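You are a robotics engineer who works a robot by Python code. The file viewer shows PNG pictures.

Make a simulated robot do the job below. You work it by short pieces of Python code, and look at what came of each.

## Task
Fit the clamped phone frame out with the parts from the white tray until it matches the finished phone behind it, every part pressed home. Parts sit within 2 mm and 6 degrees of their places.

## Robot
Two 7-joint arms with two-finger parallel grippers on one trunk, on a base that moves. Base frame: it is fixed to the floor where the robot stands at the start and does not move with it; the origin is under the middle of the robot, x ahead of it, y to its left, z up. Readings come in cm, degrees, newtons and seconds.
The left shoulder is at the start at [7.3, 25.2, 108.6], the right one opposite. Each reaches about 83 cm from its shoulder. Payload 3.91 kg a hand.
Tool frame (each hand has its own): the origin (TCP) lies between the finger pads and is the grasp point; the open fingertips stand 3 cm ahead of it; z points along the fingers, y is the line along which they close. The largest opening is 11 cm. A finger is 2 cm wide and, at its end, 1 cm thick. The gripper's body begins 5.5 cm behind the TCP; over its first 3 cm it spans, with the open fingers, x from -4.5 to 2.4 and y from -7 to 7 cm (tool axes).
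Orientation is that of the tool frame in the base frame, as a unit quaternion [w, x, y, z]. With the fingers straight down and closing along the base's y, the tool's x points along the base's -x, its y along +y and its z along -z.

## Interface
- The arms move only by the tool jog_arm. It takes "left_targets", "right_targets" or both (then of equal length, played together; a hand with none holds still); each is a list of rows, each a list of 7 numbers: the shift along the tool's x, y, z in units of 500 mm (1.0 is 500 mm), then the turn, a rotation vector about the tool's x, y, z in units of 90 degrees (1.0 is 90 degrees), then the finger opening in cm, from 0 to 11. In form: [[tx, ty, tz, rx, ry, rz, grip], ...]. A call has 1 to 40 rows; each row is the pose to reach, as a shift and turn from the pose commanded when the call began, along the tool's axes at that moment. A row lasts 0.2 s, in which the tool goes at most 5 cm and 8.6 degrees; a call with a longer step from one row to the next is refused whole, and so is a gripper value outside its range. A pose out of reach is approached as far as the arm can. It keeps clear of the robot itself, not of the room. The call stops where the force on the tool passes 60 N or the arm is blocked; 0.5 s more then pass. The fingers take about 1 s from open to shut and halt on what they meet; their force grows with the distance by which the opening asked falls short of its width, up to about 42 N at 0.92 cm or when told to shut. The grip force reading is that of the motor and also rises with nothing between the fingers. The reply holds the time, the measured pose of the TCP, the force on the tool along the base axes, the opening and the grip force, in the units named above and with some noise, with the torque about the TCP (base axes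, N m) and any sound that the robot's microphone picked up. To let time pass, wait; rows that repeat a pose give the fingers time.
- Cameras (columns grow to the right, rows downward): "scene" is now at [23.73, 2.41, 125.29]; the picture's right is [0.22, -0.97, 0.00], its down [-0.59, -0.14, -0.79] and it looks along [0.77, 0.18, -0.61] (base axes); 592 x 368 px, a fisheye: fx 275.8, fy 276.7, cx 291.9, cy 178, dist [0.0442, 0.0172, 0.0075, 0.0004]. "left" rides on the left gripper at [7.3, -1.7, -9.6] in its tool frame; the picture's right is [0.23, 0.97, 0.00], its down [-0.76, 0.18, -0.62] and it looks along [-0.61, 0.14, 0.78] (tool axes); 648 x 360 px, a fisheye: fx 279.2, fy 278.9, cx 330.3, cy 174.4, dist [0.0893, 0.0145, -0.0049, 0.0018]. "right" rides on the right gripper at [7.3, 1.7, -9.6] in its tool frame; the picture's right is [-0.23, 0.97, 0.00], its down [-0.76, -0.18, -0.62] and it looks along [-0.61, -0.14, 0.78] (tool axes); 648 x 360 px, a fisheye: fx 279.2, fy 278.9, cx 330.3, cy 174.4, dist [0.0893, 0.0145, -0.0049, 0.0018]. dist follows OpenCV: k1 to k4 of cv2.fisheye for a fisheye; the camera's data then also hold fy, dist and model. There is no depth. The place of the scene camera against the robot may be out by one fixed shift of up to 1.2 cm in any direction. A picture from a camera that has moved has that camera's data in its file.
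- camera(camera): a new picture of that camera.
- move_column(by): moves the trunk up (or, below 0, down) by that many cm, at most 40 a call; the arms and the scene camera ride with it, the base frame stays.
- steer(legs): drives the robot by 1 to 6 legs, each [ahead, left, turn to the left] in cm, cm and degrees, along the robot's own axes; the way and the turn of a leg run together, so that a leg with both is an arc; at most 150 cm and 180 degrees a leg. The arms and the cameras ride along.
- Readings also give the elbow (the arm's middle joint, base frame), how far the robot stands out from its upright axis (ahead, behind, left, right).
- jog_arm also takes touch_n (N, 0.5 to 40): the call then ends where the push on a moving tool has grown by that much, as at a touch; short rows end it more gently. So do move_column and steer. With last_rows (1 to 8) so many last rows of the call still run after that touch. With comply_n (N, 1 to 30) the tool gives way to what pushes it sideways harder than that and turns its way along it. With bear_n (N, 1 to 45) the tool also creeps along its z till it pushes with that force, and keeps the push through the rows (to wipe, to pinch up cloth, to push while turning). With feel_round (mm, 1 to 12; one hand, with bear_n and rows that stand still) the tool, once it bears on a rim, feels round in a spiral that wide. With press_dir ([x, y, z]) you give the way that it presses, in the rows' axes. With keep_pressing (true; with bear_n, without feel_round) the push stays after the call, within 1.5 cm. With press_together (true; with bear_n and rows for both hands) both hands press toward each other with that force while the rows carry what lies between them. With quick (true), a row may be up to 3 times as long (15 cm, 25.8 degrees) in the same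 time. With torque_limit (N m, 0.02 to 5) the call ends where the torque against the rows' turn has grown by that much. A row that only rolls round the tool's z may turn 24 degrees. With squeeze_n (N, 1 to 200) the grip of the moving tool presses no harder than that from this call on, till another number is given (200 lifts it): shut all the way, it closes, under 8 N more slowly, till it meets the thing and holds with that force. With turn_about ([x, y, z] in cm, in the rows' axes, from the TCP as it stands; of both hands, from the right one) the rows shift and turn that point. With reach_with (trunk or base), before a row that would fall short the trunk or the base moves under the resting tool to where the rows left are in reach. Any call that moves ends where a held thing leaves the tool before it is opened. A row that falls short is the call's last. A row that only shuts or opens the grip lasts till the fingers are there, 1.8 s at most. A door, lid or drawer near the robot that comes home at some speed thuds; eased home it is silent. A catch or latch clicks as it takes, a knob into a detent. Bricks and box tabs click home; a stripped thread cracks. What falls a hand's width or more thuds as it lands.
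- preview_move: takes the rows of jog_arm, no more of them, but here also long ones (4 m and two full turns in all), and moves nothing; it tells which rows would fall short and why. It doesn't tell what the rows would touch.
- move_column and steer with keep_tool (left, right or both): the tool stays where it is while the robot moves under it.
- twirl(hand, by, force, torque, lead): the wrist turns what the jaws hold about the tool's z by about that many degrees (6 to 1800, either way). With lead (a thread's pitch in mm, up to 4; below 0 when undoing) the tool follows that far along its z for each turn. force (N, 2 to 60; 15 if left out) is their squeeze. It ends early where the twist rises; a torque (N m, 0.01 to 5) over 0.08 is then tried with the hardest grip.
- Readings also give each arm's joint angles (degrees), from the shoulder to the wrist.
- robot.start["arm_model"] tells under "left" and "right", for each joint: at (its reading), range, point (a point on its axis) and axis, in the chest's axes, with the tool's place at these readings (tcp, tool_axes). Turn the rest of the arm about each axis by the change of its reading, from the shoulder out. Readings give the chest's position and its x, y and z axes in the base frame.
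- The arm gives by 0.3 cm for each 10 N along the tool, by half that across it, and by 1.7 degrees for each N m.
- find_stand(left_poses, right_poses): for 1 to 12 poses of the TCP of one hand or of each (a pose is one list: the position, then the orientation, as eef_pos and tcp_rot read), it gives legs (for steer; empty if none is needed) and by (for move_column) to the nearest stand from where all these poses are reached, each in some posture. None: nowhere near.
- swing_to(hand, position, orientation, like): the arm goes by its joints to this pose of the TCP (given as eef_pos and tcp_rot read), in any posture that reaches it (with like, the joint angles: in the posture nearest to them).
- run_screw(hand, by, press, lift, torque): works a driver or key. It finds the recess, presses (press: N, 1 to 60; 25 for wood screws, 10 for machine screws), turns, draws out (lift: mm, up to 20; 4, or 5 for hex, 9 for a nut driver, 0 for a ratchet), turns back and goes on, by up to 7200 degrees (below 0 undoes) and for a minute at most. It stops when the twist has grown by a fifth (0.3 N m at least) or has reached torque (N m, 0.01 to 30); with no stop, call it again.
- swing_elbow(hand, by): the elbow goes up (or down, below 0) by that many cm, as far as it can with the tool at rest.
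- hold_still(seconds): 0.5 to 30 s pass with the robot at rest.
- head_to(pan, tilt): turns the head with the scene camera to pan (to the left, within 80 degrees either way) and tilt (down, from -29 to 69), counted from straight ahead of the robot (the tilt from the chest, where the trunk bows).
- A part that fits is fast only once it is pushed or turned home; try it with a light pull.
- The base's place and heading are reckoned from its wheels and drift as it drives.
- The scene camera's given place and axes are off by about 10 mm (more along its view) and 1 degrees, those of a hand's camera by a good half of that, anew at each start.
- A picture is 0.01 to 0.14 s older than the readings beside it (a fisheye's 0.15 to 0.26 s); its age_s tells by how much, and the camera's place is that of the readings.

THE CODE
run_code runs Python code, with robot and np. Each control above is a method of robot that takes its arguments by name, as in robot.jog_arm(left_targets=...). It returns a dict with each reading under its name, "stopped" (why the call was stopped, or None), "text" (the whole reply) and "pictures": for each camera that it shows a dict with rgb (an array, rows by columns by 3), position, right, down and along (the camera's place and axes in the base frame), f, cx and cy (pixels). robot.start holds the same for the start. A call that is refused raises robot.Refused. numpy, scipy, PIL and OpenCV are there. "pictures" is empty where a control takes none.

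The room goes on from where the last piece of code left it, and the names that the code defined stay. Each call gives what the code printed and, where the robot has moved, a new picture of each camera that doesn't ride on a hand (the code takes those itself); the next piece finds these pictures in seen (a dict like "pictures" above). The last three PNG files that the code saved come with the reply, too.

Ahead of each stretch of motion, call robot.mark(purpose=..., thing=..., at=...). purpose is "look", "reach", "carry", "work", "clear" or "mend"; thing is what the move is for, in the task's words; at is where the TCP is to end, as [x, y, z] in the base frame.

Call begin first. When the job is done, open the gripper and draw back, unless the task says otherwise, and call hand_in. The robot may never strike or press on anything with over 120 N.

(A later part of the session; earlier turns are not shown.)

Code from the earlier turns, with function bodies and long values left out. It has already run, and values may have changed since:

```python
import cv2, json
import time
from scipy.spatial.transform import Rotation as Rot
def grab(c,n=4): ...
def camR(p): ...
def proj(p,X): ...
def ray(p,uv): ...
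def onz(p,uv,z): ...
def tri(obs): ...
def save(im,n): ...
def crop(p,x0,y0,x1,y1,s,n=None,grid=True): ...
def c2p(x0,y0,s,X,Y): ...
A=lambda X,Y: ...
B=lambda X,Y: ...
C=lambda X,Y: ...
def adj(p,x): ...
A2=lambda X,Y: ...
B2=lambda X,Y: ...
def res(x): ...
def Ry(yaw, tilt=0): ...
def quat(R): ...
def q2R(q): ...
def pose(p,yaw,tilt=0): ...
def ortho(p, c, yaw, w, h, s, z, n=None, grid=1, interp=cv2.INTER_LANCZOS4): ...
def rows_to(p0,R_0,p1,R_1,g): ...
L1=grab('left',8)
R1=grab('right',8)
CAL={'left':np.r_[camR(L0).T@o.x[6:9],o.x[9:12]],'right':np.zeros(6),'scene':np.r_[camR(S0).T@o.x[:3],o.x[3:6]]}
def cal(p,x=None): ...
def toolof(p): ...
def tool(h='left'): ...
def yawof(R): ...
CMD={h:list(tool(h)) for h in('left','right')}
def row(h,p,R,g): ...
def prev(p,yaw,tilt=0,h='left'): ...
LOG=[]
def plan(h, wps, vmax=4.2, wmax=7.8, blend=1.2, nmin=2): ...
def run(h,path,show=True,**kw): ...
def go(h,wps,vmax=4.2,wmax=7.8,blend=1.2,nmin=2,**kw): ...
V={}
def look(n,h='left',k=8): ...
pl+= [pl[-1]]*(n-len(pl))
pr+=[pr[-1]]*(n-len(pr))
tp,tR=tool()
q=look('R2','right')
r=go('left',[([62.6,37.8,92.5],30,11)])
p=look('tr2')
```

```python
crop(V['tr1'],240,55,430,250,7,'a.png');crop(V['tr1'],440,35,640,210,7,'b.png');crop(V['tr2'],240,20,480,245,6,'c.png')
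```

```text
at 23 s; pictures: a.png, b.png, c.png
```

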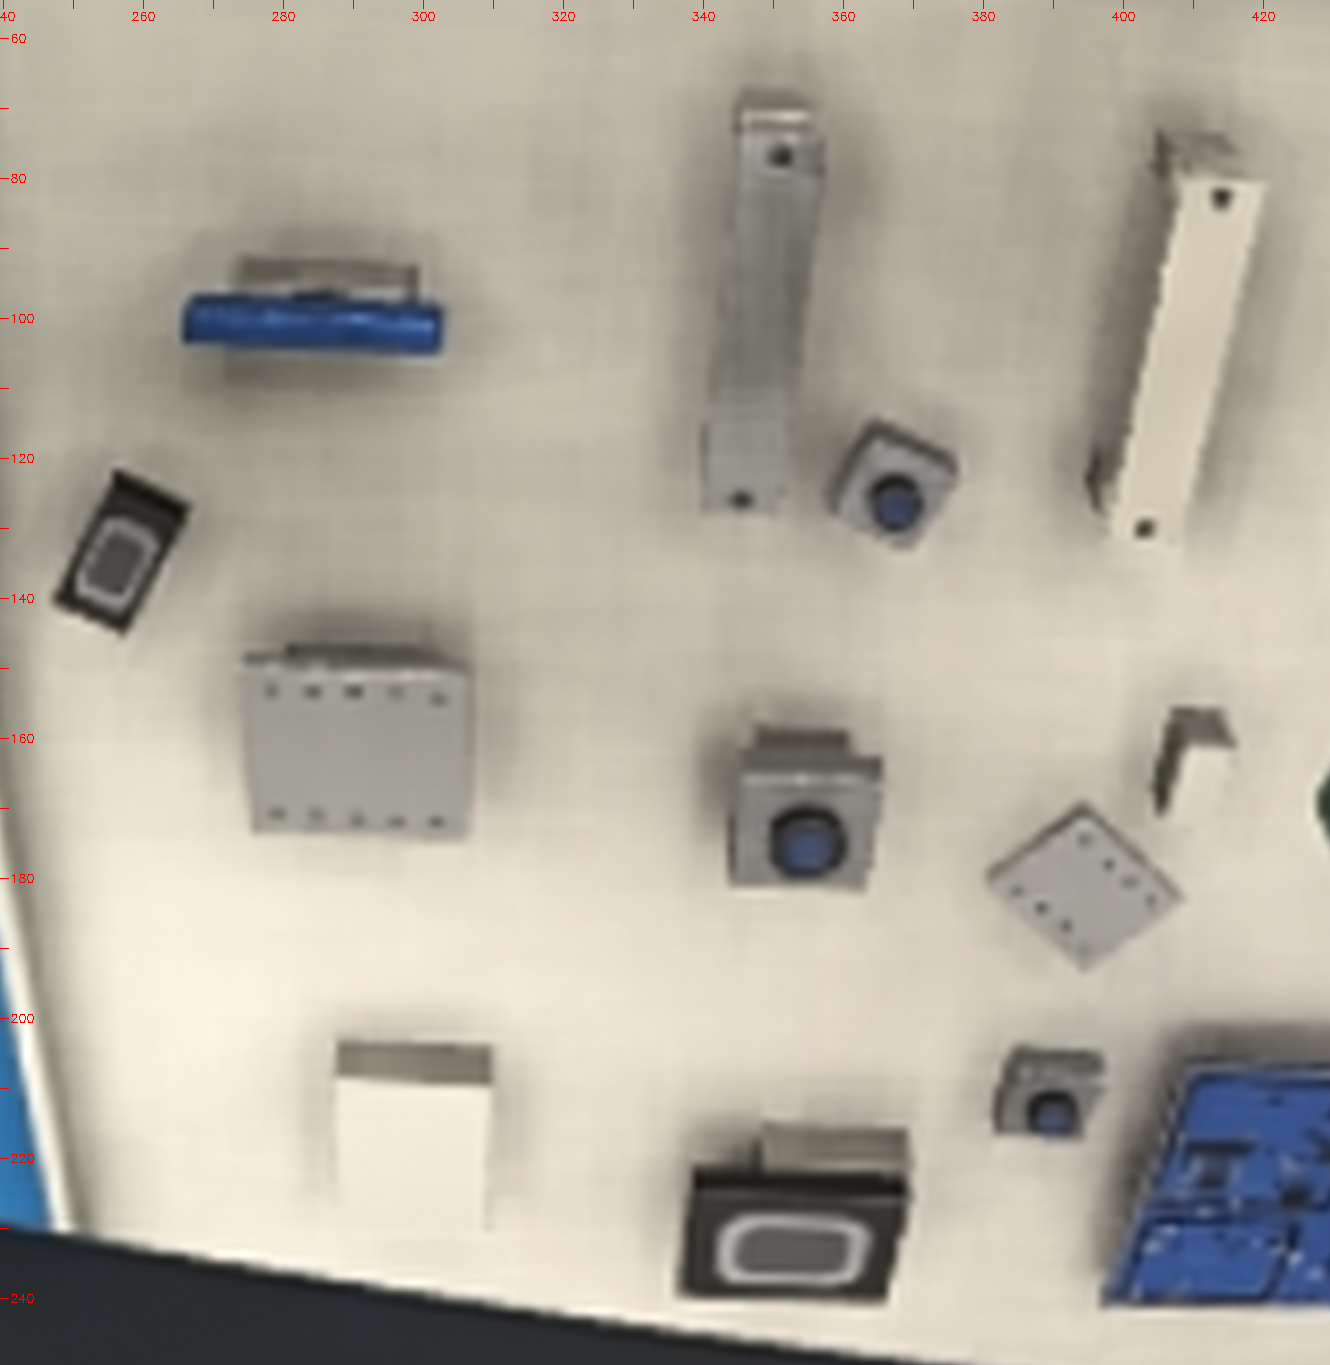

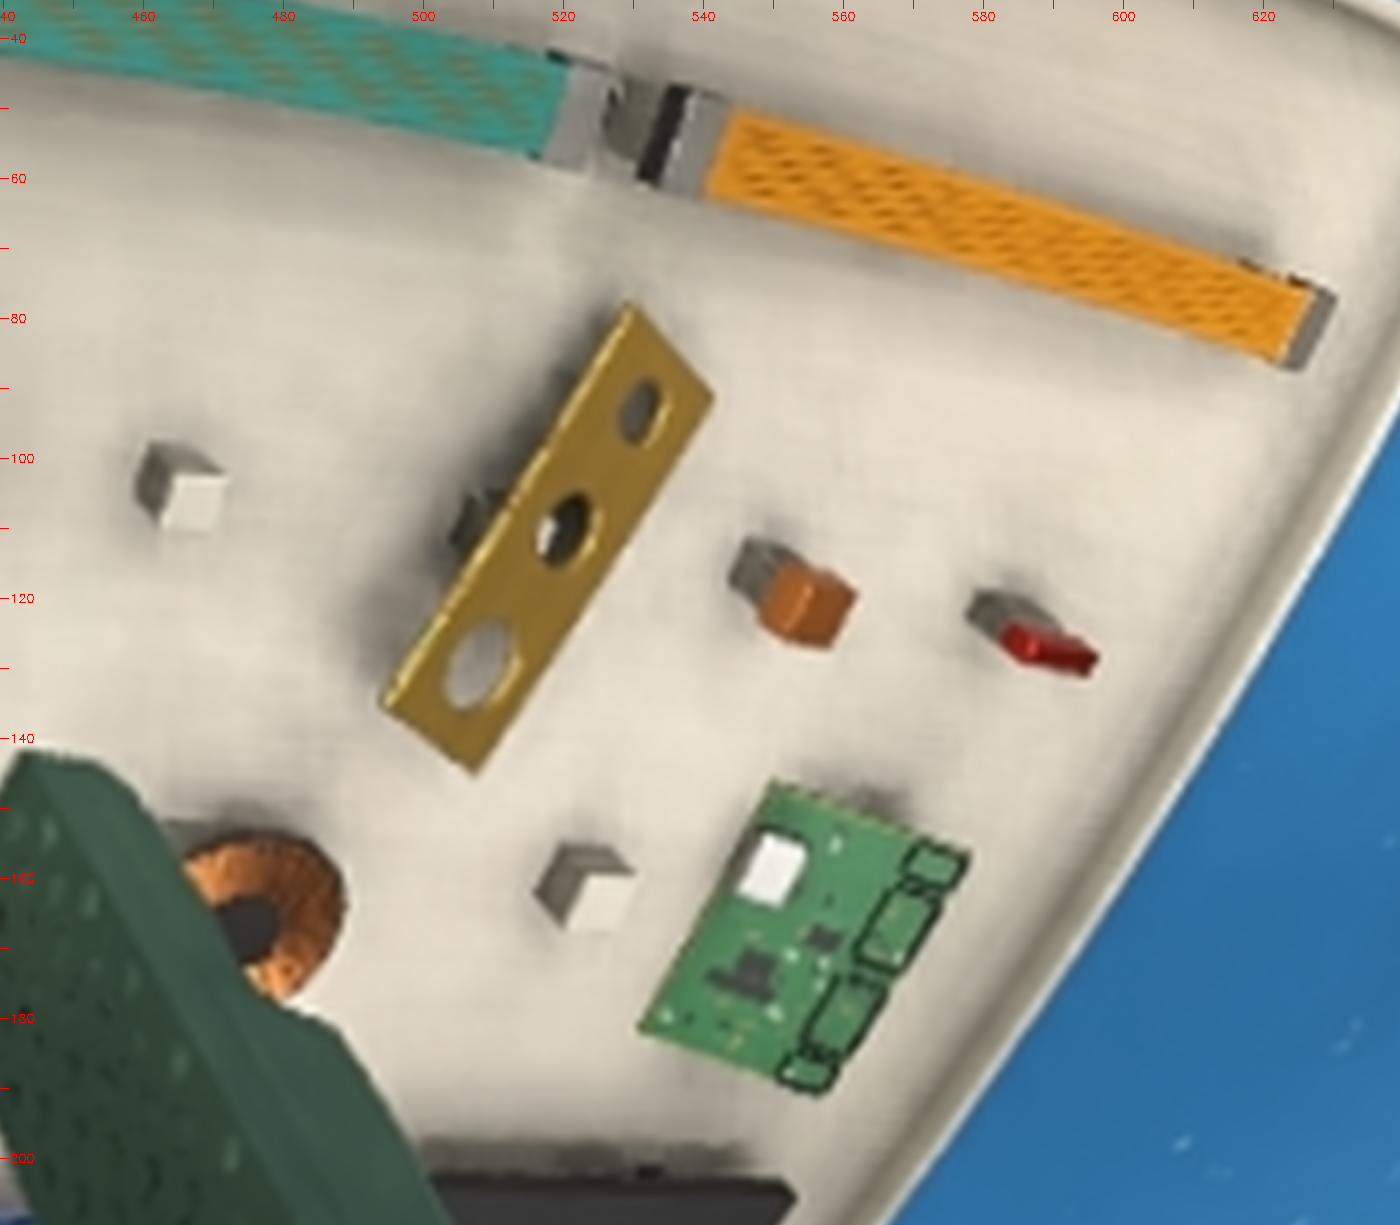

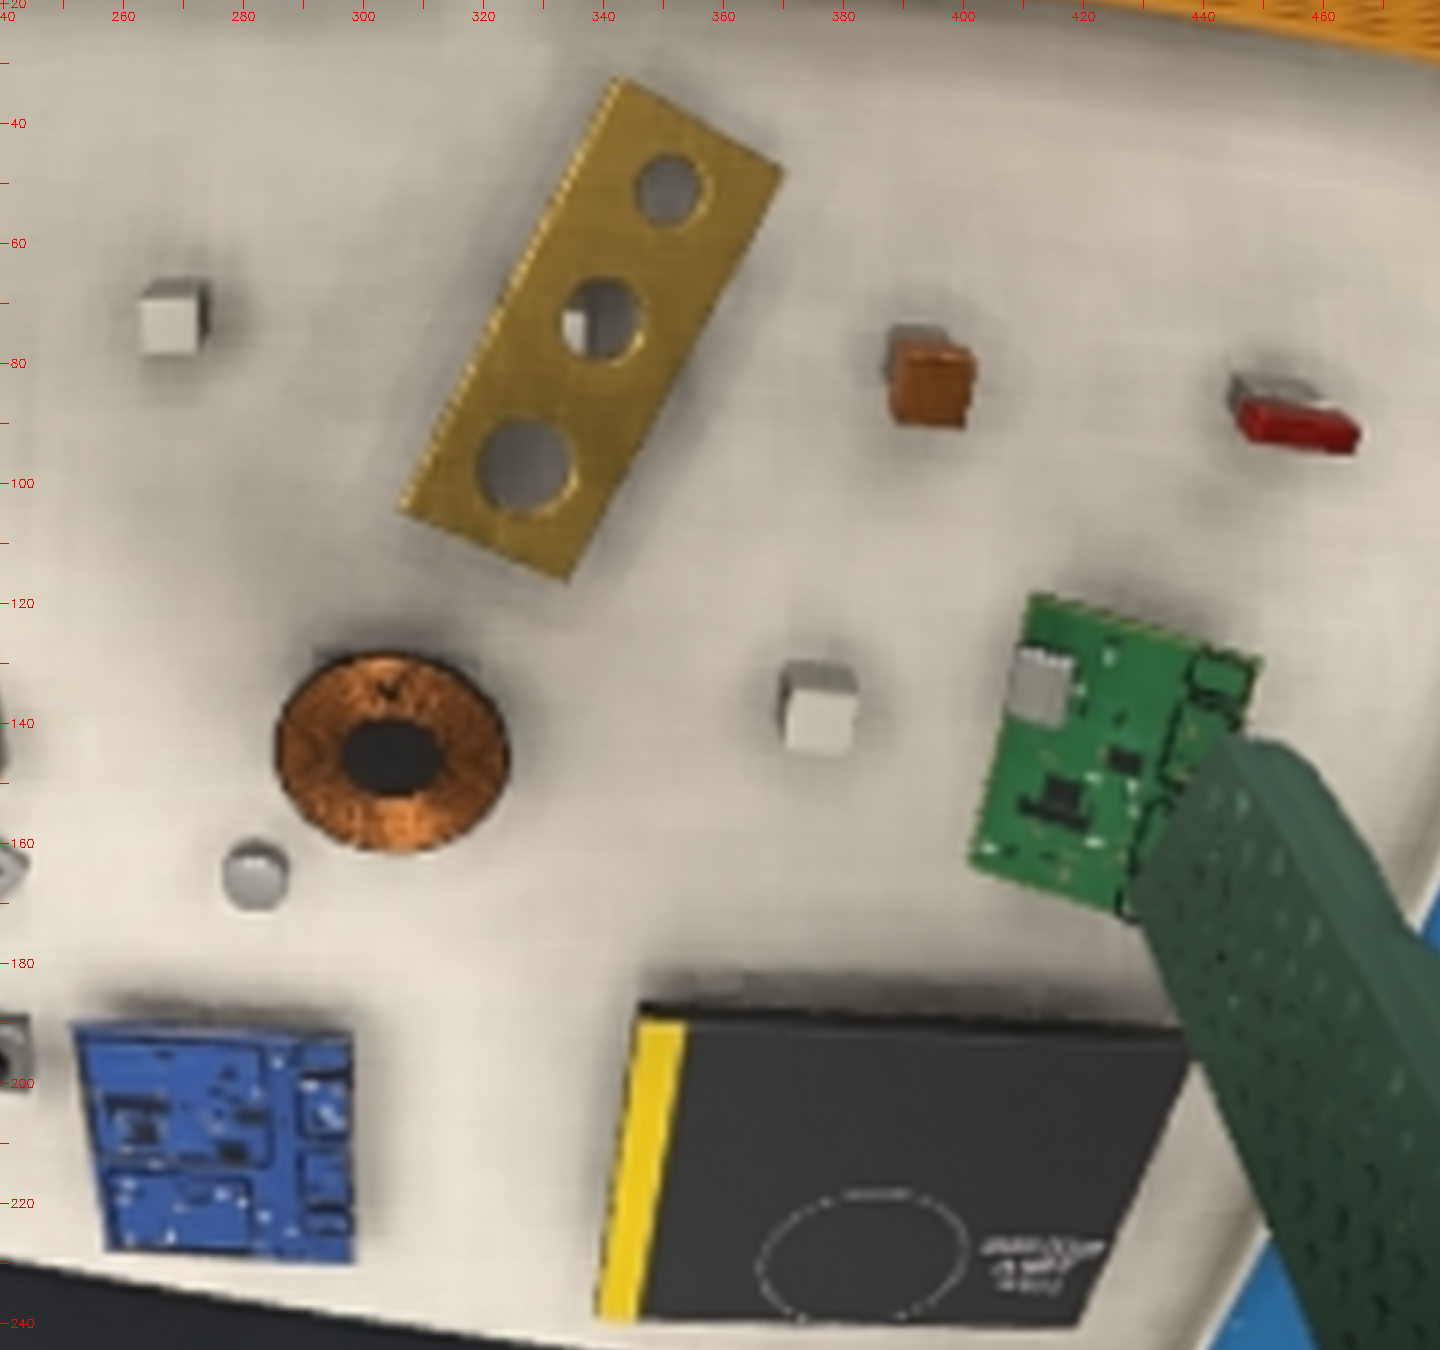

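```python
crop(V['fr2'],500,195,648,300,10,'a.png');crop(V['tr2'],70,0,250,185,7,'b.png');crop(cal(R1),530,90,648,230,9,'c.png')
```

```text
at 23 s; pictures: a.png, b.png, c.png
```

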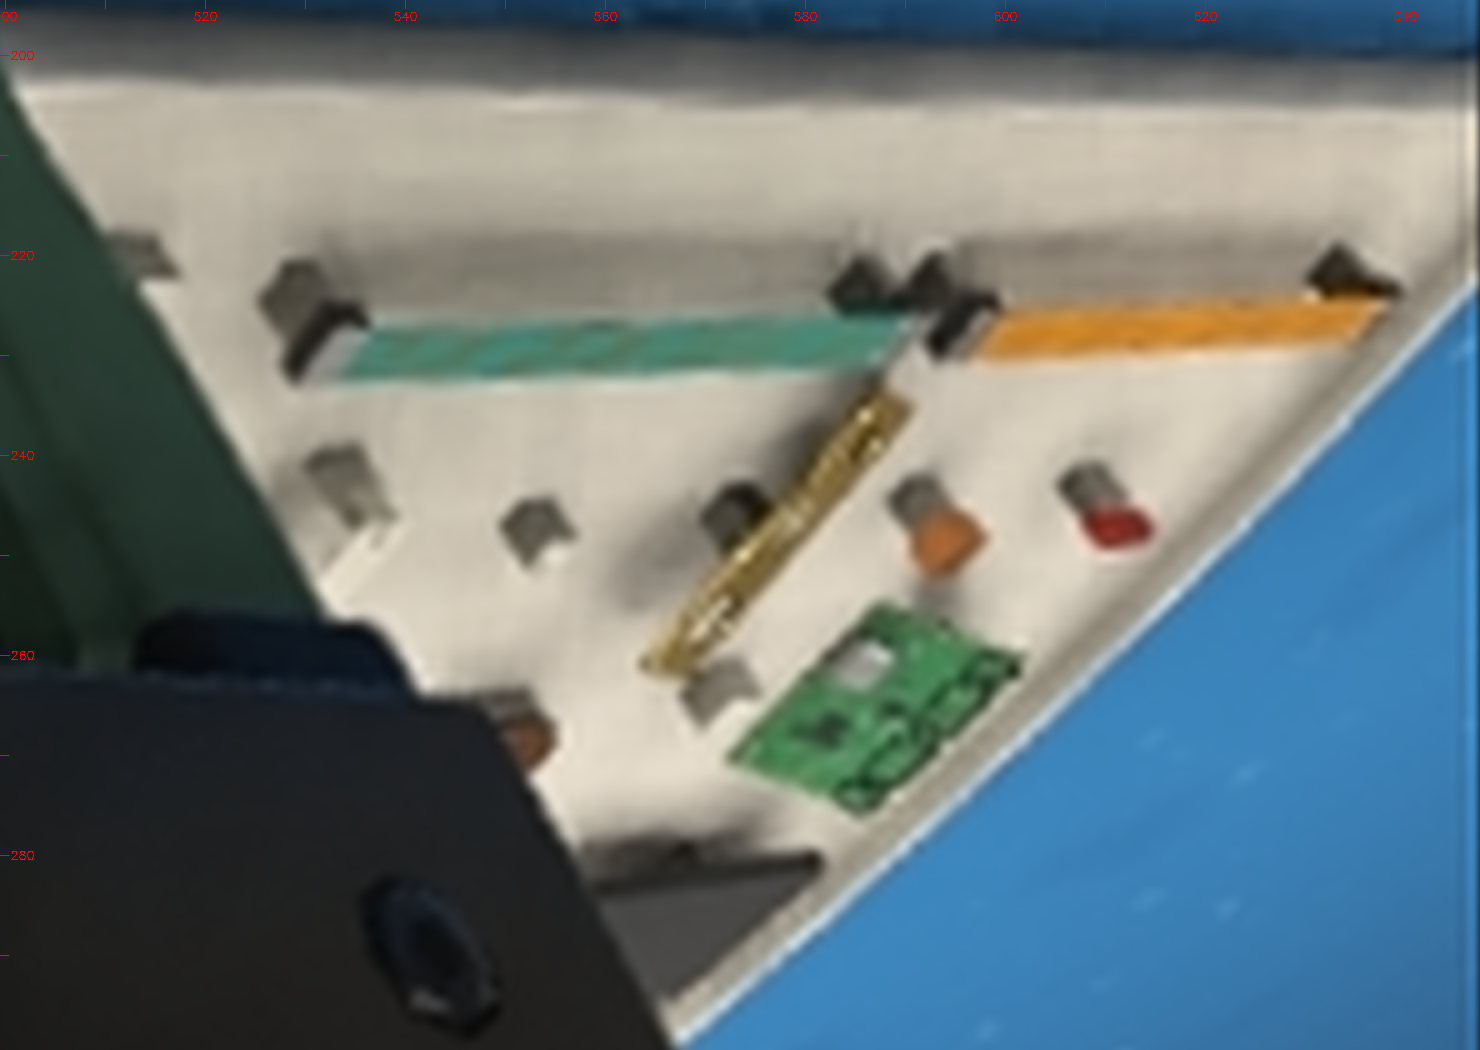

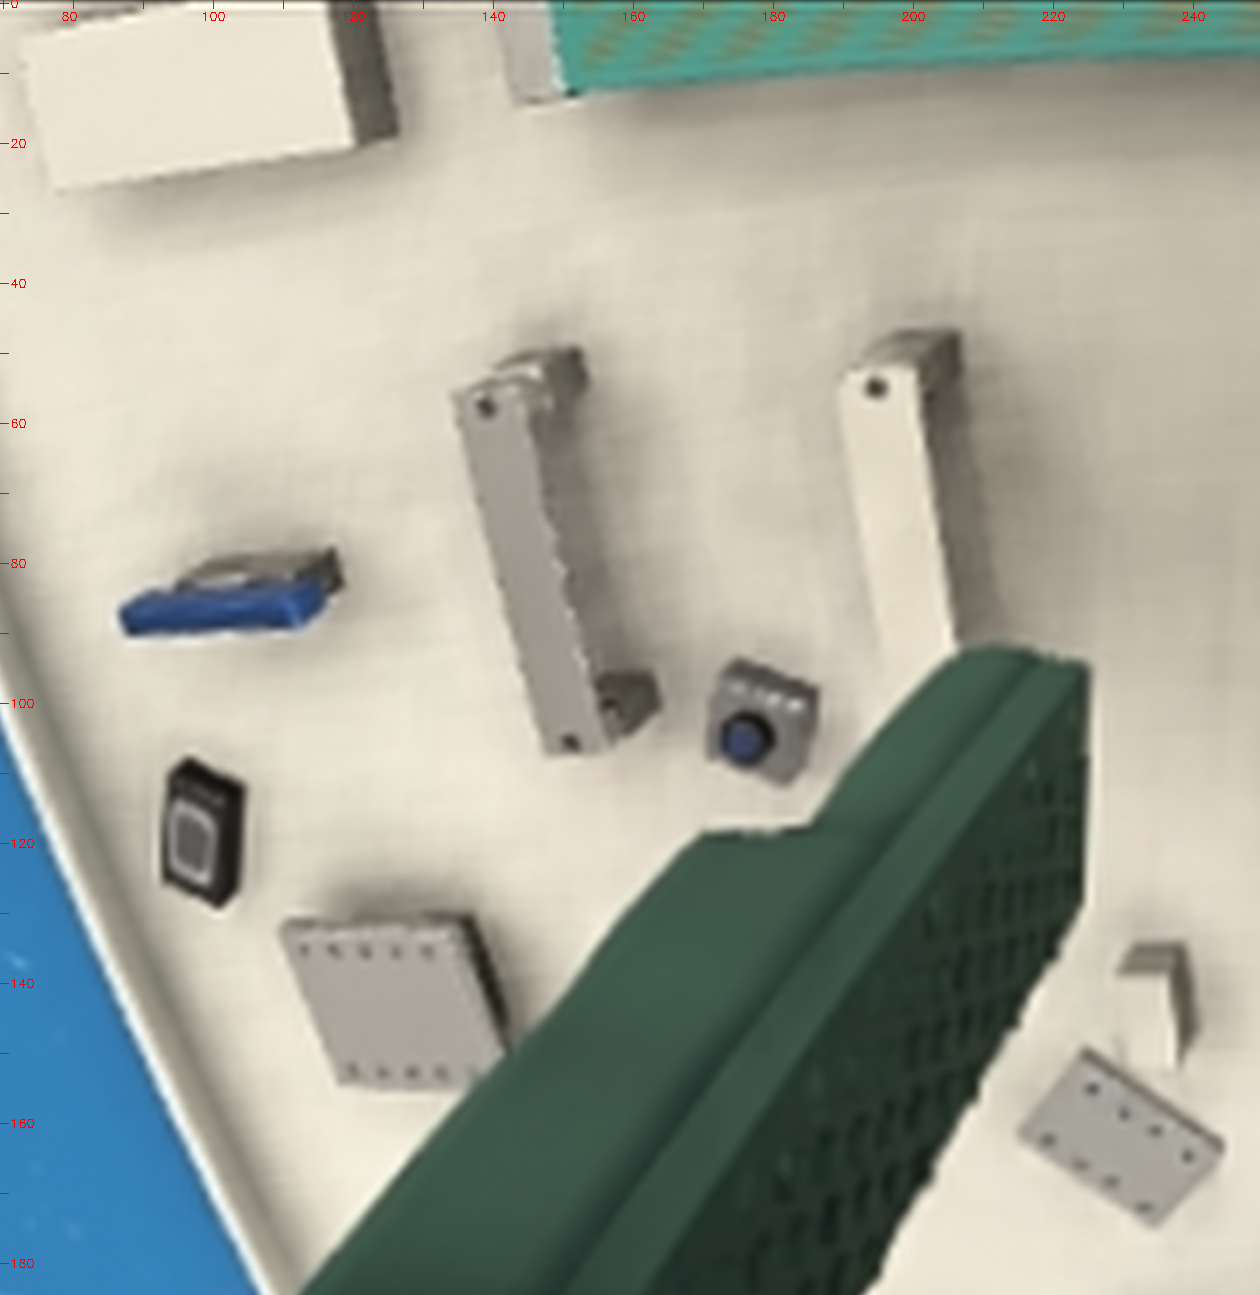

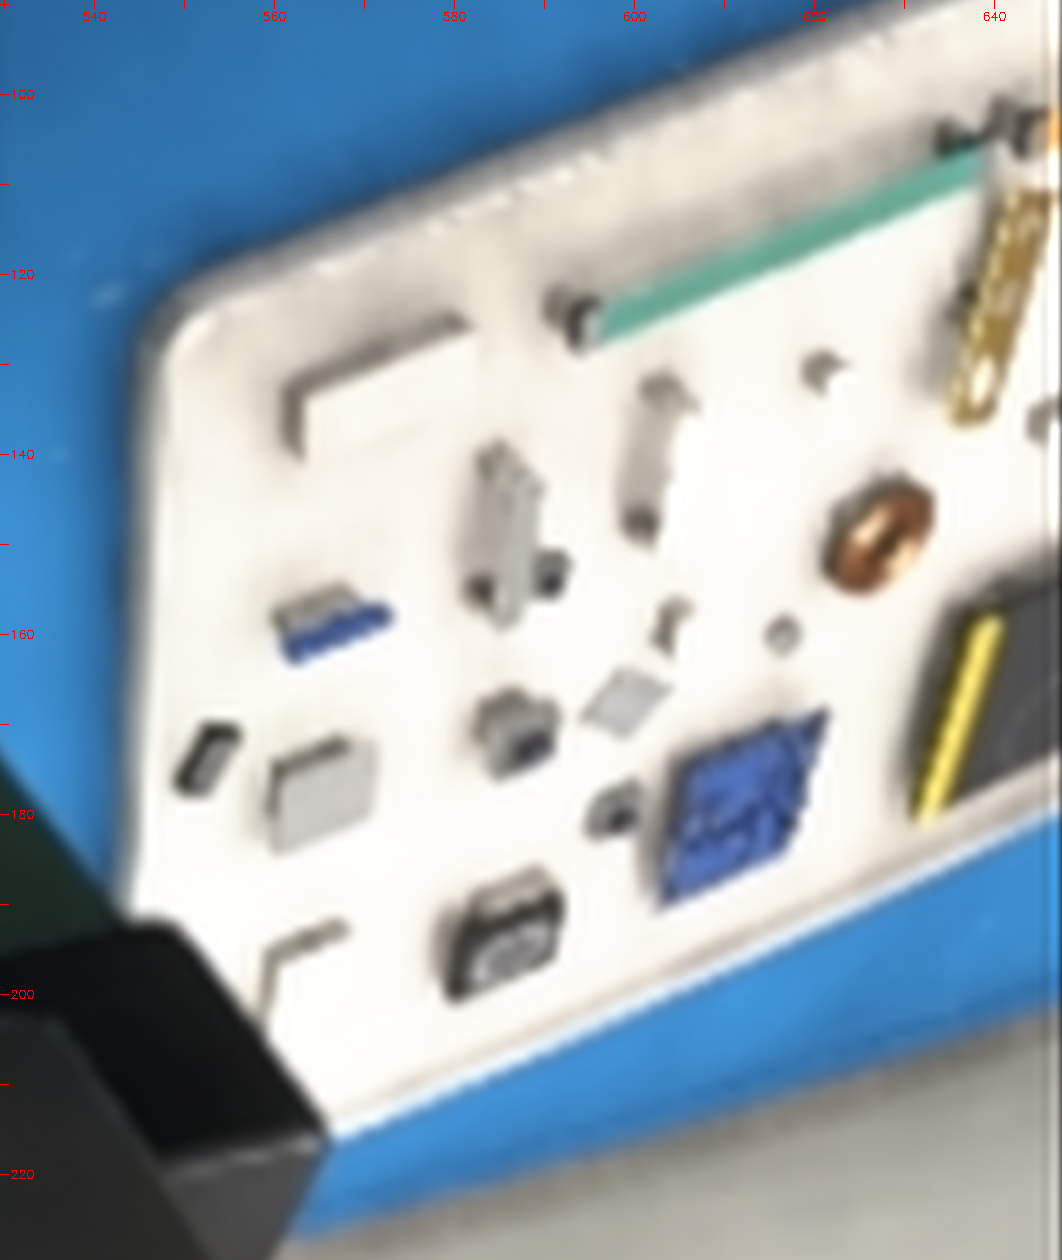

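```python
from scipy.ndimage import gaussian_filter
V['L1']=L1;L1['width']=11
def gmask(p):
    m=np.ones((360,648),np.uint8)
    poly=np.array([(500,212),(550,216),(550,322),(438,518),(1108,612),(1020,405),(1056,332),(1104,340),(1150,414),(1180,424),(1285,610),(1335,630),(1400,780),(1440,870),(115,870),(145,700),(125,600),(180,496),(230,440),(266,434),(396,279),(446,274),(476,229)])/2.4
    cv2.fillPoly(m,[poly.round().astype(np.int32)],0)
    yy,xx=np.mgrid[:360,:648]; m[np.hypot(xx-330,yy-174)>335]=0; m[:2]=0;m[:,:2]=0;m[:,-2:]=0
    return m
for k in V:
    if V[k]['name']=='left': V[k]['mask']=gmask(V[k]); V[k]['dx']=np.zeros(6)
def cv(k):
    p=V[k] if isinstance(k,str) else k
    q=cal(p)
    if 'dx' in p:
        R=Rot.from_rotvec(p['dx'][3:]).as_matrix()@camR(q); q['position']=q['position']+p['dx'][:3];q['right'],q['down'],q['along']=R.T
    return q
def patch(q,X,hw,s,key='g'):
    a=(np.arange(2*hw+1)-hw)/s; gx,gy=np.meshgrid(a,a)
    uv=proj(q,np.stack([X[0]+gx,X[1]+gy,np.full(gx.shape,X[2])],-1)).astype(np.float32)
    m=cv2.remap(q['mask'],uv[...,0],uv[...,1],cv2.INTER_NEAREST)
    return cv2.remap(q[key],uv[...,0],uv[...,1],cv2.INTER_CUBIC),m
def prepv(p):
    p['g']=cv2.GaussianBlur(p['rgb'].astype(np.float32).mean(2),(0,0),0.6)
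for k in V: prepv(V[k])
def subpk(c):
    iy,ix=np.unravel_index(np.argmax(c),c.shape)
    if iy in(0,c.shape[0]-1) or ix in(0,c.shape[1]-1): return None
    g=np.array([c[iy,ix+1]-c[iy,ix-1],c[iy+1,ix]-c[iy-1,ix]])/2
    H=np.array([[c[iy,ix+1]-2*c[iy,ix]+c[iy,ix-1],(c[iy+1,ix+1]+c[iy-1,ix-1]-c[iy+1,ix-1]-c[iy-1,ix+1])/4],[0,c[iy+1,ix]-2*c[iy,ix]+c[iy-1,ix]]]);H[1,0]=H[0,1]
    ev=np.linalg.eigvalsh(-H)
    if ev[0]<=0 or ev[0]/ev[1]<0.12: return None
    d=-np.linalg.solve(H,g)
    if abs(d).max()>1: return None
    return np.array([ix,iy])+d,c[iy,ix]
def match(qa,qb,X,hw=10,sr=6,s=30):
    a,ma=patch(qa,X,hw,s);b,mb=patch(qb,X,hw+sr,s)
    if ma.min()==0 or mb[sr-2:-sr+2,sr-2:-sr+2].min()==0: return None
    c=cv2.matchTemplate(b,a,cv2.TM_CCOEFF_NORMED);pk=subpk(c)
    if pk is None: return None
    d=(pk[0]-sr)/s
    return proj(qb,X+[d[0],d[1],0]),pk[1],np.hypot(*d)
def tracks(keys,srcs,sr=6,thr=0.92,zs=np.arange(85.2,88.5,0.3),nf=250):
    Q={k:cv(k) for k in keys};TR=[]
    for k in srcs:
        q=Q[k];m=cv2.erode(q['mask'],np.ones((13,13),np.uint8))
        fs=cv2.goodFeaturesToTrack(q['g'],nf,0.002,7,mask=m,blockSize=5)[:,0]
        for f in fs:
            X0=onz(q,f.astype(float),86.5)
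            if not(42<X0[0]*.887+X0[1]*.462<94 and X0[1]*.887-X0[0]*.462>-46 and np.linalg.norm(X0-q['position'])<34 and ray(q,f.astype(float))[2]<-0.5): continue
            best=None
            for z in zs:
                X=onz(q,f.astype(float),z);ob={};sc=0
                for j in keys:
                    if j==k: continue
                    d=X-Q[j]['position'];dn=np.linalg.norm(d)
                    if dn>38 or -d[2]/dn<0.5: continue
                    u=proj(Q[j],X)
                    if not(5<u[0]<643 and 5<u[1]<355) or not Q[j]['mask'][int(u[1]),int(u[0])]: continue
                    mm=match(q,Q[j],X,sr=sr)
                    if mm and mm[1]>thr: ob[j]=mm[0];sc+=mm[1]-thr+0.05-0.1*mm[2]
                if ob and(best is None or sc>best[0]): best=(sc,X,ob)
            if best: best[2][k]=f.astype(float);TR.append([best[1],best[2]])
    return TR
KEYS=['L1','ref1','ref2','fr1','fr2','tr1','tr2']
t0=time.time();TR=tracks(KEYS,KEYS[1:],zs=np.arange(85.2,88.5,0.4),nf=160);print(len(TR),time.time()-t0)
import collections
print(collections.Counter((a,b) for X,ob in TR for a in ob for b in ob if a<b))
```

```text
136 6.745570659637451
Counter({('ref1', 'ref2'): 63, ('fr1', 'fr2'): 26, ('L1', 'tr1'): 20, ('L1', 'ref1'): 9, ('tr1', 'tr2'): 8, ('L1', 'tr2'): 5, ('L1', 'ref2'): 3, ('fr2', 'ref2'): 2, ('L1', 'fr2'): 2, ('fr2', 'ref1'): 1, ('fr1', 'ref1'): 1, ('L1', 'fr1'): 1, ('ref1', 'tr1'): 1})
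at 23 s; pictures: none, as the robot has not moved
```

```python
from scipy.sparse import lil_matrix
from scipy.ndimage import maximum_filter
def specks(p):
    im=p['rgb'].astype(np.float32);bg=cv2.medianBlur(im.astype(np.uint8),15).astype(np.float32)
    blue=((bg[...,2]>bg[...,0]*2.0)&(bg[...,2]>bg[...,1]*1.25)&(bg[...,1]>bg[...,0]*1.7)&(bg[...,2]>70)).astype(np.uint8)
    blue=cv2.erode(blue*p['mask'],np.ones((9,9),np.uint8))
    d=cv2.GaussianBlur((im-bg).mean(2),(0,0),0.9)
    pk=np.argwhere((d==maximum_filter(d,7))&(d>5)&(blue>0));out=[]
    for y,x in pk:
        if y<5 or x<5 or y>354 or x>642: continue
        w=np.maximum(d[y-4:y+5,x-4:x+5]-0.4*d[y,x],0);n,lab=cv2.connectedComponents((w>0).astype(np.uint8));w=w*(lab==lab[4,4])
        yy,xx=np.mgrid[-4:5,-4:5];out.append([x+(w*xx).sum()/w.sum(),y+(w*yy).sum()/w.sum(),d[y,x]])
    return np.array(out).reshape(-1,3)
def speck_tracks(keys,z,tol):
    pts=[]
    for k in keys:
        q=cv(k);s=specks(V[k]);X=onz(q,s[:,:2],z)
        for a,b in zip(s,X):
            d=b-q['position']
            if -d[2]/np.linalg.norm(d)>0.45 and b[0]*.887+b[1]*.462>45 and b[0]*.887+b[1]*.462<92 and b[1]*.887-b[0]*.462>-44: pts.append((k,a[:2],b,a[2]))
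    pts.sort(key=lambda t:-t[3]);T_=[]
    for k,u,X,w in pts:
        ds=[np.linalg.norm(t[0]-X) if k not in t[1] else 9 for t in T_]
        if ds and min(ds)<tol: T_[int(np.argmin(ds))][1][k]=u
        else: T_.append([X,{k:u}])
    return [t for t in T_ if len(t[1])>1]
def BA(keys,TRs,SP,z0,sp=0.05,sr=0.12,fix=None,verbose=True):
    nv=len(keys);nt=len(TRs);ns=len(SP);ALL=TRs+SP
    x0=np.r_[CAL['left'],z0,np.concatenate([V[k]['dx'] for k in keys]),np.array([t[0] for t in TRs]).ravel(),np.array([t[0][:2] for t in SP]).ravel()]
    ob={k:([i for i,t in enumerate(ALL) if k in t[1]],np.array([t[1][k] for t in ALL if k in t[1]]).reshape(-1,2)) for k in keys}
    o1=7+6*nv;o2=o1+3*nt
    def un(x):
        CAL['left']=x[:6]
        for i,k in enumerate(keys): V[k]['dx']=x[7+6*i:13+6*i]
        return np.vstack([x[o1:o2].reshape(-1,3),np.c_[x[o2:].reshape(-1,2),np.full(ns,x[6])]])
    W=[1.]
    def f(x):
        X=un(x);r=[]
        for k in keys:
            e=((proj(cv(k),X[ob[k][0]])-ob[k][1])/0.2).ravel(); r.append(np.sign(e)*np.sqrt(4*np.log1p(e**2/4)))
        r.append(x[:3]/0.6);r.append(x[3:6]/0.012)
        for k in keys: r.append(V[k]['dx']/np.r_[[sp]*3,[np.radians(sr)]*3])
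        return np.concatenate(r)
    m=len(f(x0));S=lil_matrix((m,len(x0)));j=0
    for i,k in enumerate(keys):
        for t in ob[k][0]:
            S[j:j+2,:7]=1;S[j:j+2,7+6*i:13+6*i]=1
            if t<nt:S[j:j+2,o1+3*t:o1+3*t+3]=1
            else:S[j:j+2,o2+2*(t-nt):o2+2*(t-nt)+2]=1
            j+=2
    for i in range(6):S[j+i,i]=1
    j+=6
    for i in range(6*nv):S[j+i,7+i]=1
    from scipy.optimize._numdiff import approx_derivative,group_columns
    from scipy.sparse import diags
    from scipy.sparse.linalg import spsolve
    S=S.tocsr();gc=group_columns(S);x=x0.copy();lam=1e-4;r=f(x)
    for it in range(40):
        J=approx_derivative(f,x,method='2-point',abs_step=1e-6,sparsity=(S,gc));H=(J.T@J).tocsc();g=J.T@r
        for _ in range(8):
            dx=-spsolve(H+lam*diags(H.diagonal()+1e-6),g);rn=f(x+dx)
            if rn@rn<r@r: break
            lam*=10
        imp=r@r-rn@rn
        if imp<=0: break
        x=x+dx;r=rn;lam=max(lam/10,1e-9)
        if imp<0.02: break
    X=un(x.copy())
    for t,Xi in zip(ALL,X): t[0]=Xi
    if verbose:
        C=np.linalg.inv(H.toarray()+1e-9*np.eye(len(x)))
        print('cal',x[:3].round(3),np.degrees(x[3:6]).round(2),'zt',x[6].round(3),'sd',np.sqrt(np.diag(C))[:3].round(3),np.degrees(np.sqrt(np.diag(C))[3:6]).round(3),np.sqrt(C[6,6]).round(3),it)
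        for k in keys:
            e=np.linalg.norm(proj(cv(k),X[ob[k][0]])-ob[k][1],axis=1)
            print(k,len(e),'med',np.median(e).round(2),'bad',(e>0.8).sum(),V[k]['dx'][:3].round(3),np.degrees(V[k]['dx'][3:]).round(2))
    return x[6]
SP=speck_tracks(KEYS,85.5,0.45);print(len(SP),collections.Counter((a,b) for X,ob in SP for a in ob for b in ob if a<b))
zt=BA(KEYS,TR,SP,85.5)
SP=speck_tracks(KEYS,zt,0.2);TR=tracks(KEYS,KEYS[1:],sr=4,thr=0.9,zs=np.arange(85.2,88.5,0.2),nf=250);print(len(SP),len(TR))
zt=BA(KEYS,TR,SP,zt)
```

```text
25 Counter({('L1', 'ref1'): 7, ('ref1', 'ref2'): 6, ('tr1', 'tr2'): 6, ('L1', 'fr2'): 3, ('fr1', 'ref1'): 2, ('fr1', 'ref2'): 2, ('L1', 'fr1'): 2, ('L1', 'tr1'): 1, ('L1', 'ref2'): 1, ('ref1', 'tr2'): 1, ('L1', 'tr2'): 1, ('fr1', 'fr2'): 1})
cal [-0.414  0.341  0.434] [0.03 0.3  0.18] zt 85.479 sd [0.05  0.377 0.47 ] [0.098 0.088 0.105] 0.601 39
L1 49 med 0.21 bad 8 [ 0.022  0.044 -0.099] [-0.09 -0.11  0.15]
ref1 85 med 0.06 bad 8 [-0.154 -0.102 -0.006] [ 0.08 -0.09 -0.71]
ref2 72 med 0.06 bad 4 [0.155 0.121 0.077] [0.17 0.21 0.19]
fr1 32 med 0.08 bad 0 [-0.003 -0.014 -0.016] [-0.14 -0.08 -0.23]
fr2 34 med 0.08 bad 0 [ 0.    -0.049  0.009] [-0.13 -0.06  0.38]
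tr1 36 med 0.12 bad 5 [-0.049 -0.078  0.016] [-0.01  0.11  0.17]
tr2 21 med 0.14 bad 5 [0.029 0.078 0.018] [0.17 0.16 0.05]
18 302
cal [-0.399  0.393  0.405] [-0.09  0.26  0.37] zt 85.547 sd [0.047 0.377 0.469] [0.072 0.084 0.094] 0.601 26
L1 99 med 0.14 bad 12 [ 0.042  0.007 -0.09 ] [-0.03 -0.03  0.15]
ref1 196 med 0.06 bad 1 [-0.148 -0.148 -0.021] [ 0.02  0.   -1.02]
ref2 190 med 0.05 bad 1 [0.105 0.172 0.149] [0.02 0.09 0.16]
fr1 105 med 0.09 bad 2 [ 0.041 -0.018 -0.059] [-0.02 -0.09 -0.08]
fr2 50 med 0.11 bad 2 [-0.017 -0.076 -0.004] [-0.12  0.03  0.56]
tr1 55 med 0.12 bad 3 [-0.067 -0.028  0.005] [-0.06  0.04  0.16]
tr2 25 med 0.12 bad 2 [0.044 0.091 0.021] [ 0.23 -0.01  0.06]
at 23 s; pictures: none, as the robot has not moved
```

```python
def shift(a,b,box):
    x0,y0,x1,y1=box;A_=a[y0:y1,x0:x1].mean(2).astype(np.float32);B_=b[y0:y1,x0:x1].mean(2).astype(np.float32)
    W=np.eye(2,3,dtype=np.float32);cc,W=cv2.findTransformECC(A_,B_,W,cv2.MOTION_TRANSLATION,(3,50,1e-5),None,3);return W[:,2].round(3)
p2=grab('left',8);print(p2['age_s'],V['tr2']['age_s'],p2['position'],V['tr2']['position'])
for box in [(250,20,420,200),(60,20,170,130),(440,10,600,130)]: print(shift(V['tr2']['rgb'],p2['rgb'],box))
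print(robot.camera(camera='left')['taken'])
```

```text
0.249 0.249 [ 56.99  32.78 102.09] [ 56.99  32.78 102.09]
[0.001 0.002]
[ 0.002 -0.003]
[ 0.002 -0.001]
at 23 s; pictures: none, as the robot has not moved
```

```python
r=robot.hold_still(seconds=0.5)
p2=grab('left',8);print(r['t'],p2['age_s'],p2['position'],V['tr2']['position'],r['left_eef_pos'],tool()[0],yawof(tool()[1]),r['left_wrist_force'])
for box in [(250,20,420,200),(60,20,170,130),(440,10,600,130)]: print(shift(V['tr2']['rgb'],p2['rgb'],box))
```

```text
23.5 0.228 [ 57.03  32.74 102.05] [ 56.99  32.78 102.09] [62.35, 37.91, 92.51] [62.48910313 37.83609327 92.42877209] 30.058404011935917 [-0.6, 0.3, 0.5]
[-6.34  -0.713]
[-4.694 -0.161]
[-5.755 -1.004]
at 24 s; pictures: scene
```

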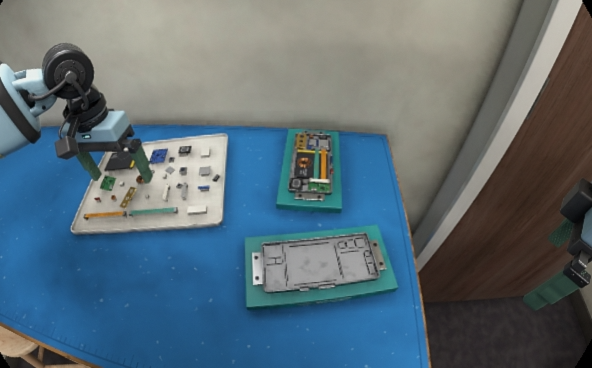

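```python
def look(n,h='left',k=8):
    p=grab(h,k);p['cmd']=(CMD[h][0].copy(),CMD[h][1].copy());r_=LOG[-1][5];p['width']=r_[h+'_width'];p['meas']=(np.array(r_[h+'_eef_pos']),q2R(r_[h+'_tcp_rot']))
    p['dx']=np.zeros(6);p['mask']=gmask(p);prepv(p);V[n]=p;return p
LOG.append(('left',CMD['left'][0].copy(),CMD['left'][1].copy(),*tool(),r))
look('tr2s')
STALE={'ref1','ref2','fr1','fr2','tr1','tr2'}
import inspect
_BA=BA
def BA(keys,TRs,SP,z0,sp=0.05,sr=0.1,extra=None,verbose=True):
    nv=len(keys);nt=len(TRs);ns=len(SP);ALL=TRs+SP
    x0=np.r_[CAL['left'],z0,np.concatenate([V[k]['dx'] for k in keys]),np.array([t[0] for t in TRs]).ravel(),np.array([t[0][:2] for t in SP]).ravel()]
    ob={k:([i for i,t in enumerate(ALL) if k in t[1]],np.array([t[1][k] for t in ALL if k in t[1]]).reshape(-1,2)) for k in keys}
    o1=7+6*nv;o2=o1+3*nt
    sig={k:(np.r_[[0.35]*3,np.radians([0.3,0.3,1.0])] if k in STALE else np.r_[[sp]*3,[np.radians(sr)]*3]) for k in keys}
    def un(x):
        CAL['left']=x[:6]
        for i,k in enumerate(keys): V[k]['dx']=x[7+6*i:13+6*i]
        return np.vstack([x[o1:o2].reshape(-1,3),np.c_[x[o2:].reshape(-1,2),np.full(ns,x[6])]])
    def f(x):
        X=un(x);r=[]
        for k in keys:
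            e=((proj(cv(k),X[ob[k][0]])-ob[k][1])/0.2).ravel(); r.append(np.sign(e)*np.sqrt(4*np.log1p(e**2/4)))
        r.append(x[:3]/0.6);r.append(x[3:6]/0.012)
        for k in keys: r.append(V[k]['dx']/sig[k])
        if extra: r.append(extra(x[:6]))
        return np.concatenate(r)
    m=len(f(x0));S=lil_matrix((m,len(x0)));j=0
    for i,k in enumerate(keys):
        for t in ob[k][0]:
            S[j:j+2,:7]=1;S[j:j+2,7+6*i:13+6*i]=1
            if t<nt:S[j:j+2,o1+3*t:o1+3*t+3]=1
            else:S[j:j+2,o2+2*(t-nt):o2+2*(t-nt)+2]=1
            j+=2
    for i in range(6):S[j+i,i]=1
    j+=6
    for i in range(6*nv):S[j+i,7+i]=1
    if j+6*nv<m: S[j+6*nv:,:6]=1
    from scipy.optimize._numdiff import approx_derivative,group_columns
    from scipy.sparse import diags
    from scipy.sparse.linalg import spsolve
    S=S.tocsr();gc=group_columns(S);x=x0.copy();lam=1e-6;r=f(x)
    for it in range(40):
        J=approx_derivative(f,x,method='2-point',abs_step=1e-6,sparsity=(S,gc));H=(J.T@J).tocsc();g=J.T@r
        for _ in range(10):
            dx=-spsolve(H+lam*diags(H.diagonal()+1e-6),g);rn=f(x+dx)
            if rn@rn<r@r: break
            lam*=10
        imp=r@r-rn@rn
        if imp<=0: break
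        x=x+dx;r=rn;lam=max(lam/10,1e-10)
        if imp<0.02: break
    X=un(x.copy())
    for t,Xi in zip(ALL,X): t[0]=Xi
    if verbose:
        E=np.zeros((len(x),7));E[:7]=np.eye(7);sd=np.sqrt(np.diag(spsolve(H+1e-9*diags(np.ones(len(x))),E)[:7]))
        print('cal',x[:3].round(3),np.degrees(x[3:6]).round(2),'zt',x[6].round(3),'sd',sd[:3].round(3),np.degrees(sd[3:6]).round(3),sd[6].round(3),it)
        for k in keys:
            e=np.linalg.norm(proj(cv(k),X[ob[k][0]])-ob[k][1],axis=1)
            print(k,len(e),'med',np.median(e).round(2),'bad',(e>0.8).sum(),V[k]['dx'][:3].round(3),np.degrees(V[k]['dx'][3:]).round(2))
    return x[6]
V['tr2s']['dx']=V['tr2']['dx'].copy()+np.r_[-0.2,0.27,0,0,0,0]
KEYS=['L1','ref1','ref2','fr1','fr2','tr1','tr2','tr2s']
# manual links
M=lambda x,y:np.array([x+.5,y+.5])/2.4-.5
c_=c2p
MAN=[
 {'ref1':c_(360,0,8,1174,623),'ref2':c_(360,10,7,827,874),'fr1':M(372,270),'fr2':M(650,541),'L1':c_(80,10,7,279,172)},
 {'ref1':c_(360,0,8,1006,944),'fr2':M(745,560),'L1':c_(80,10,7,452,185),'tr1':M(63,104)},
 {'ref1':c_(205,0,9,271,78),'ref2':c_(180,0,7,126,507)},
 {'fr1':c_(270,0,8,1006,93),'fr2':M(339,111),'ref2':M(1505,146)},
 {'fr1':M(823,580),'fr2':M(1121,169),'ref1':M(1379,466),'ref2':M(1321,562)},
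 {'fr1':M(733,574),'fr2':M(1079,292),'ref1':M(1324,467),'ref2':M(1263,566)},
 {'tr1':c_(240,55,7,781,156),'tr2':c_(70,0,7,486,406),'L1':c_(250,0,5,428,241)},
 {'tr1':c_(240,55,7,741,499),'tr2':c_(70,0,7,571,741)},
 {'tr1':c_(240,55,7,1221,197),'tr2':c_(70,0,7,876,387),'L1':c_(250,0,5,602,243)},
]
MT=[[tri([(cv(k),u) for k,u in m.items()])[0],m] for m in MAN]
SP=speck_tracks(KEYS,85.5,0.4);TR=tracks(KEYS,KEYS[1:],sr=6,thr=0.9,zs=np.arange(85.2,88.5,0.3),nf=250);print(len(SP),len(TR))
zt=BA(KEYS,TR+MT,SP,zt)
for i in range(2):
    SP=speck_tracks(KEYS,zt,0.25);TR=tracks(KEYS,KEYS[1:],sr=4,thr=0.88,zs=np.arange(85.2,88.5,0.2),nf=300);print(len(SP),len(TR))
    zt=BA(KEYS,TR+MT,SP,zt)
for X,m in MT: print(X.round(2),[(proj(cv(k),X)-u).round(1) for k,u in m.items()])
```

```text
48 606
cal [-0.343  0.443  0.237] [-0.24  0.43  0.22] zt 85.751 sd [0.166 0.4   0.482] [0.098 0.179 0.224] 0.608 39
L1 137 med 0.35 bad 31 [-0.061 -0.077 -0.014] [-0.09 -0.1   0.04]
ref1 229 med 0.07 bad 5 [-0.207 -0.059  0.043] [-0.   -0.21 -1.07]
ref2 216 med 0.06 bad 3 [0.073 0.278 0.209] [-0.01 -0.1   0.17]
fr1 146 med 0.11 bad 9 [ 0.05  -0.006 -0.082] [ 0.05 -0.34  0.01]
fr2 70 med 0.1 bad 3 [ 0.208 -0.312  0.012] [-0.01  0.27  0.99]
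tr1 114 med 0.18 bad 38 [-0.03  -0.146  0.211] [-0.48  0.39  0.08]
tr2 324 med 0.07 bad 21 [ 0.279 -0.235 -0.044] [ 0.16  0.04 -0.1 ]
tr2s 317 med 0.07 bad 19 [0.027 0.094 0.014] [ 0.21  0.06 -0.01]
48 732
cal [-0.634  0.4    0.168] [-0.26  0.75 -0.28] zt 85.889 sd [0.163 0.398 0.481] [0.092 0.178 0.216] 0.608 39
L1 184 med 0.17 bad 18 [-0.034 -0.032 -0.021] [ 0.   -0.1   0.07]
ref1 263 med 0.08 bad 1 [-0.258 -0.071  0.109] [-0.04 -0.17 -1.15]
ref2 254 med 0.07 bad 5 [0.052 0.289 0.279] [-0.07 -0.07  0.1 ]
fr1 186 med 0.12 bad 9 [ 0.18  -0.131 -0.029] [ 0.03 -0.32 -0.1 ]
fr2 89 med 0.09 bad 2 [ 0.454 -0.137  0.055] [0.07 0.3  0.89]
tr1 133 med 0.16 bad 23 [-0.108 -0.288  0.041] [-0.06 -0.3   0.13]
tr2 390 med 0.07 bad 19 [ 0.278 -0.289 -0.045] [ 0.04  0.03 -0.13]
tr2s 382 med 0.07 bad 15 [0.023 0.046 0.013] [ 0.08  0.06 -0.04]
49 713
cal [-0.595  0.427  0.193] [-0.27  0.76 -0.2 ] zt 85.823 sd [0.163 0.396 0.48 ] [0.091 0.167 0.211] 0.605 38
L1 225 med 0.21 bad 12 [-0.026 -0.021 -0.012] [ 0.03 -0.02  0.03]
ref1 248 med 0.06 bad 2 [-0.241 -0.071  0.085] [ 0.02 -0.24 -1.3 ]
ref2 236 med 0.06 bad 2 [0.06  0.273 0.247] [-0.01 -0.13 -0.06]
fr1 160 med 0.11 bad 7 [ 0.142 -0.101 -0.062] [ 0.08 -0.32 -0.23]
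fr2 82 med 0.1 bad 2 [ 0.327 -0.107  0.032] [0.01 0.25 0.77]
tr1 150 med 0.21 bad 32 [-0.182 -0.344 -0.127] [ 0.05 -0.62  0.11]
tr2 400 med 0.08 bad 21 [ 0.278 -0.299 -0.046] [ 0.03  0.02 -0.08]
tr2s 399 med 0.08 bad 14 [0.019 0.036 0.01 ] [0.07 0.04 0.  ]
[80.28  6.2  88.05] [array([-0.1, -0.2]), array([-0. ,  0.1]), array([0.1, 0. ]), array([0. , 0.1]), array([-0.2, -0.2])]
[78.82  9.03 88.04] [array([-0.2, -0.1]), array([0.2, 0.1]), array([-0.2, -0.1]), array([-3.3, -2. ])]
[95.87 14.31 88.02] [array([0., 0.]), array([-0., -0.])]
[ -735887.57  -286015.3  -3202122.25] [array([-0.,  0.]), array([ 219. , -140.6]), array([-228.8,  -54.8])]
[63.2   6.21 88.07] [array([0.5, 0.5]), array([-0.1,  0.1]), array([-0.6, -0.2]), array([0., 0.])]
[65.68  8.23 88.06] [array([-0.1,  0.2]), array([ 0., -0.]), array([-0.2, -0.1]), array([ 0.3, -0.2])]
[67.72 26.8  87.55] [array([-0. , -1.5]), array([-0.,  0.]), array([2.5, 0.1])]
[70.11 28.8  87.59] [array([ 0. , -0.1]), array([-0. ,  1.4])]
[  -81441.72  1240695.89 -3194775.  ] [array([  0. , -29.8]), array([ 2.167e+02, -2.000e-01]), array([45.7,  0.2])]
at 24 s; pictures: none, as the robot has not moved
```

```python
def gam(p,g=0.6):
    q=dict(p);q['rgb']=255*(np.clip(p['rgb'],0,255)/255)**g;return q
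a=crop(gam(V['tr2s']),175,80,245,160,11);b=crop(gam(V['tr2s']),415,125,485,205,11);save(np.hstack([a,b]),'a.png')
a=crop(gam(L1),175,80,245,160,11);b=crop(gam(V['fr1']),415,125,485,205,11);save(np.hstack([a,b]),'b.png')
S3=grab('scene',8);crop(gam(S3),50,100,170,200,11,'c.png')
```

```text
at 24 s; pictures: a.png, b.png, c.png
```

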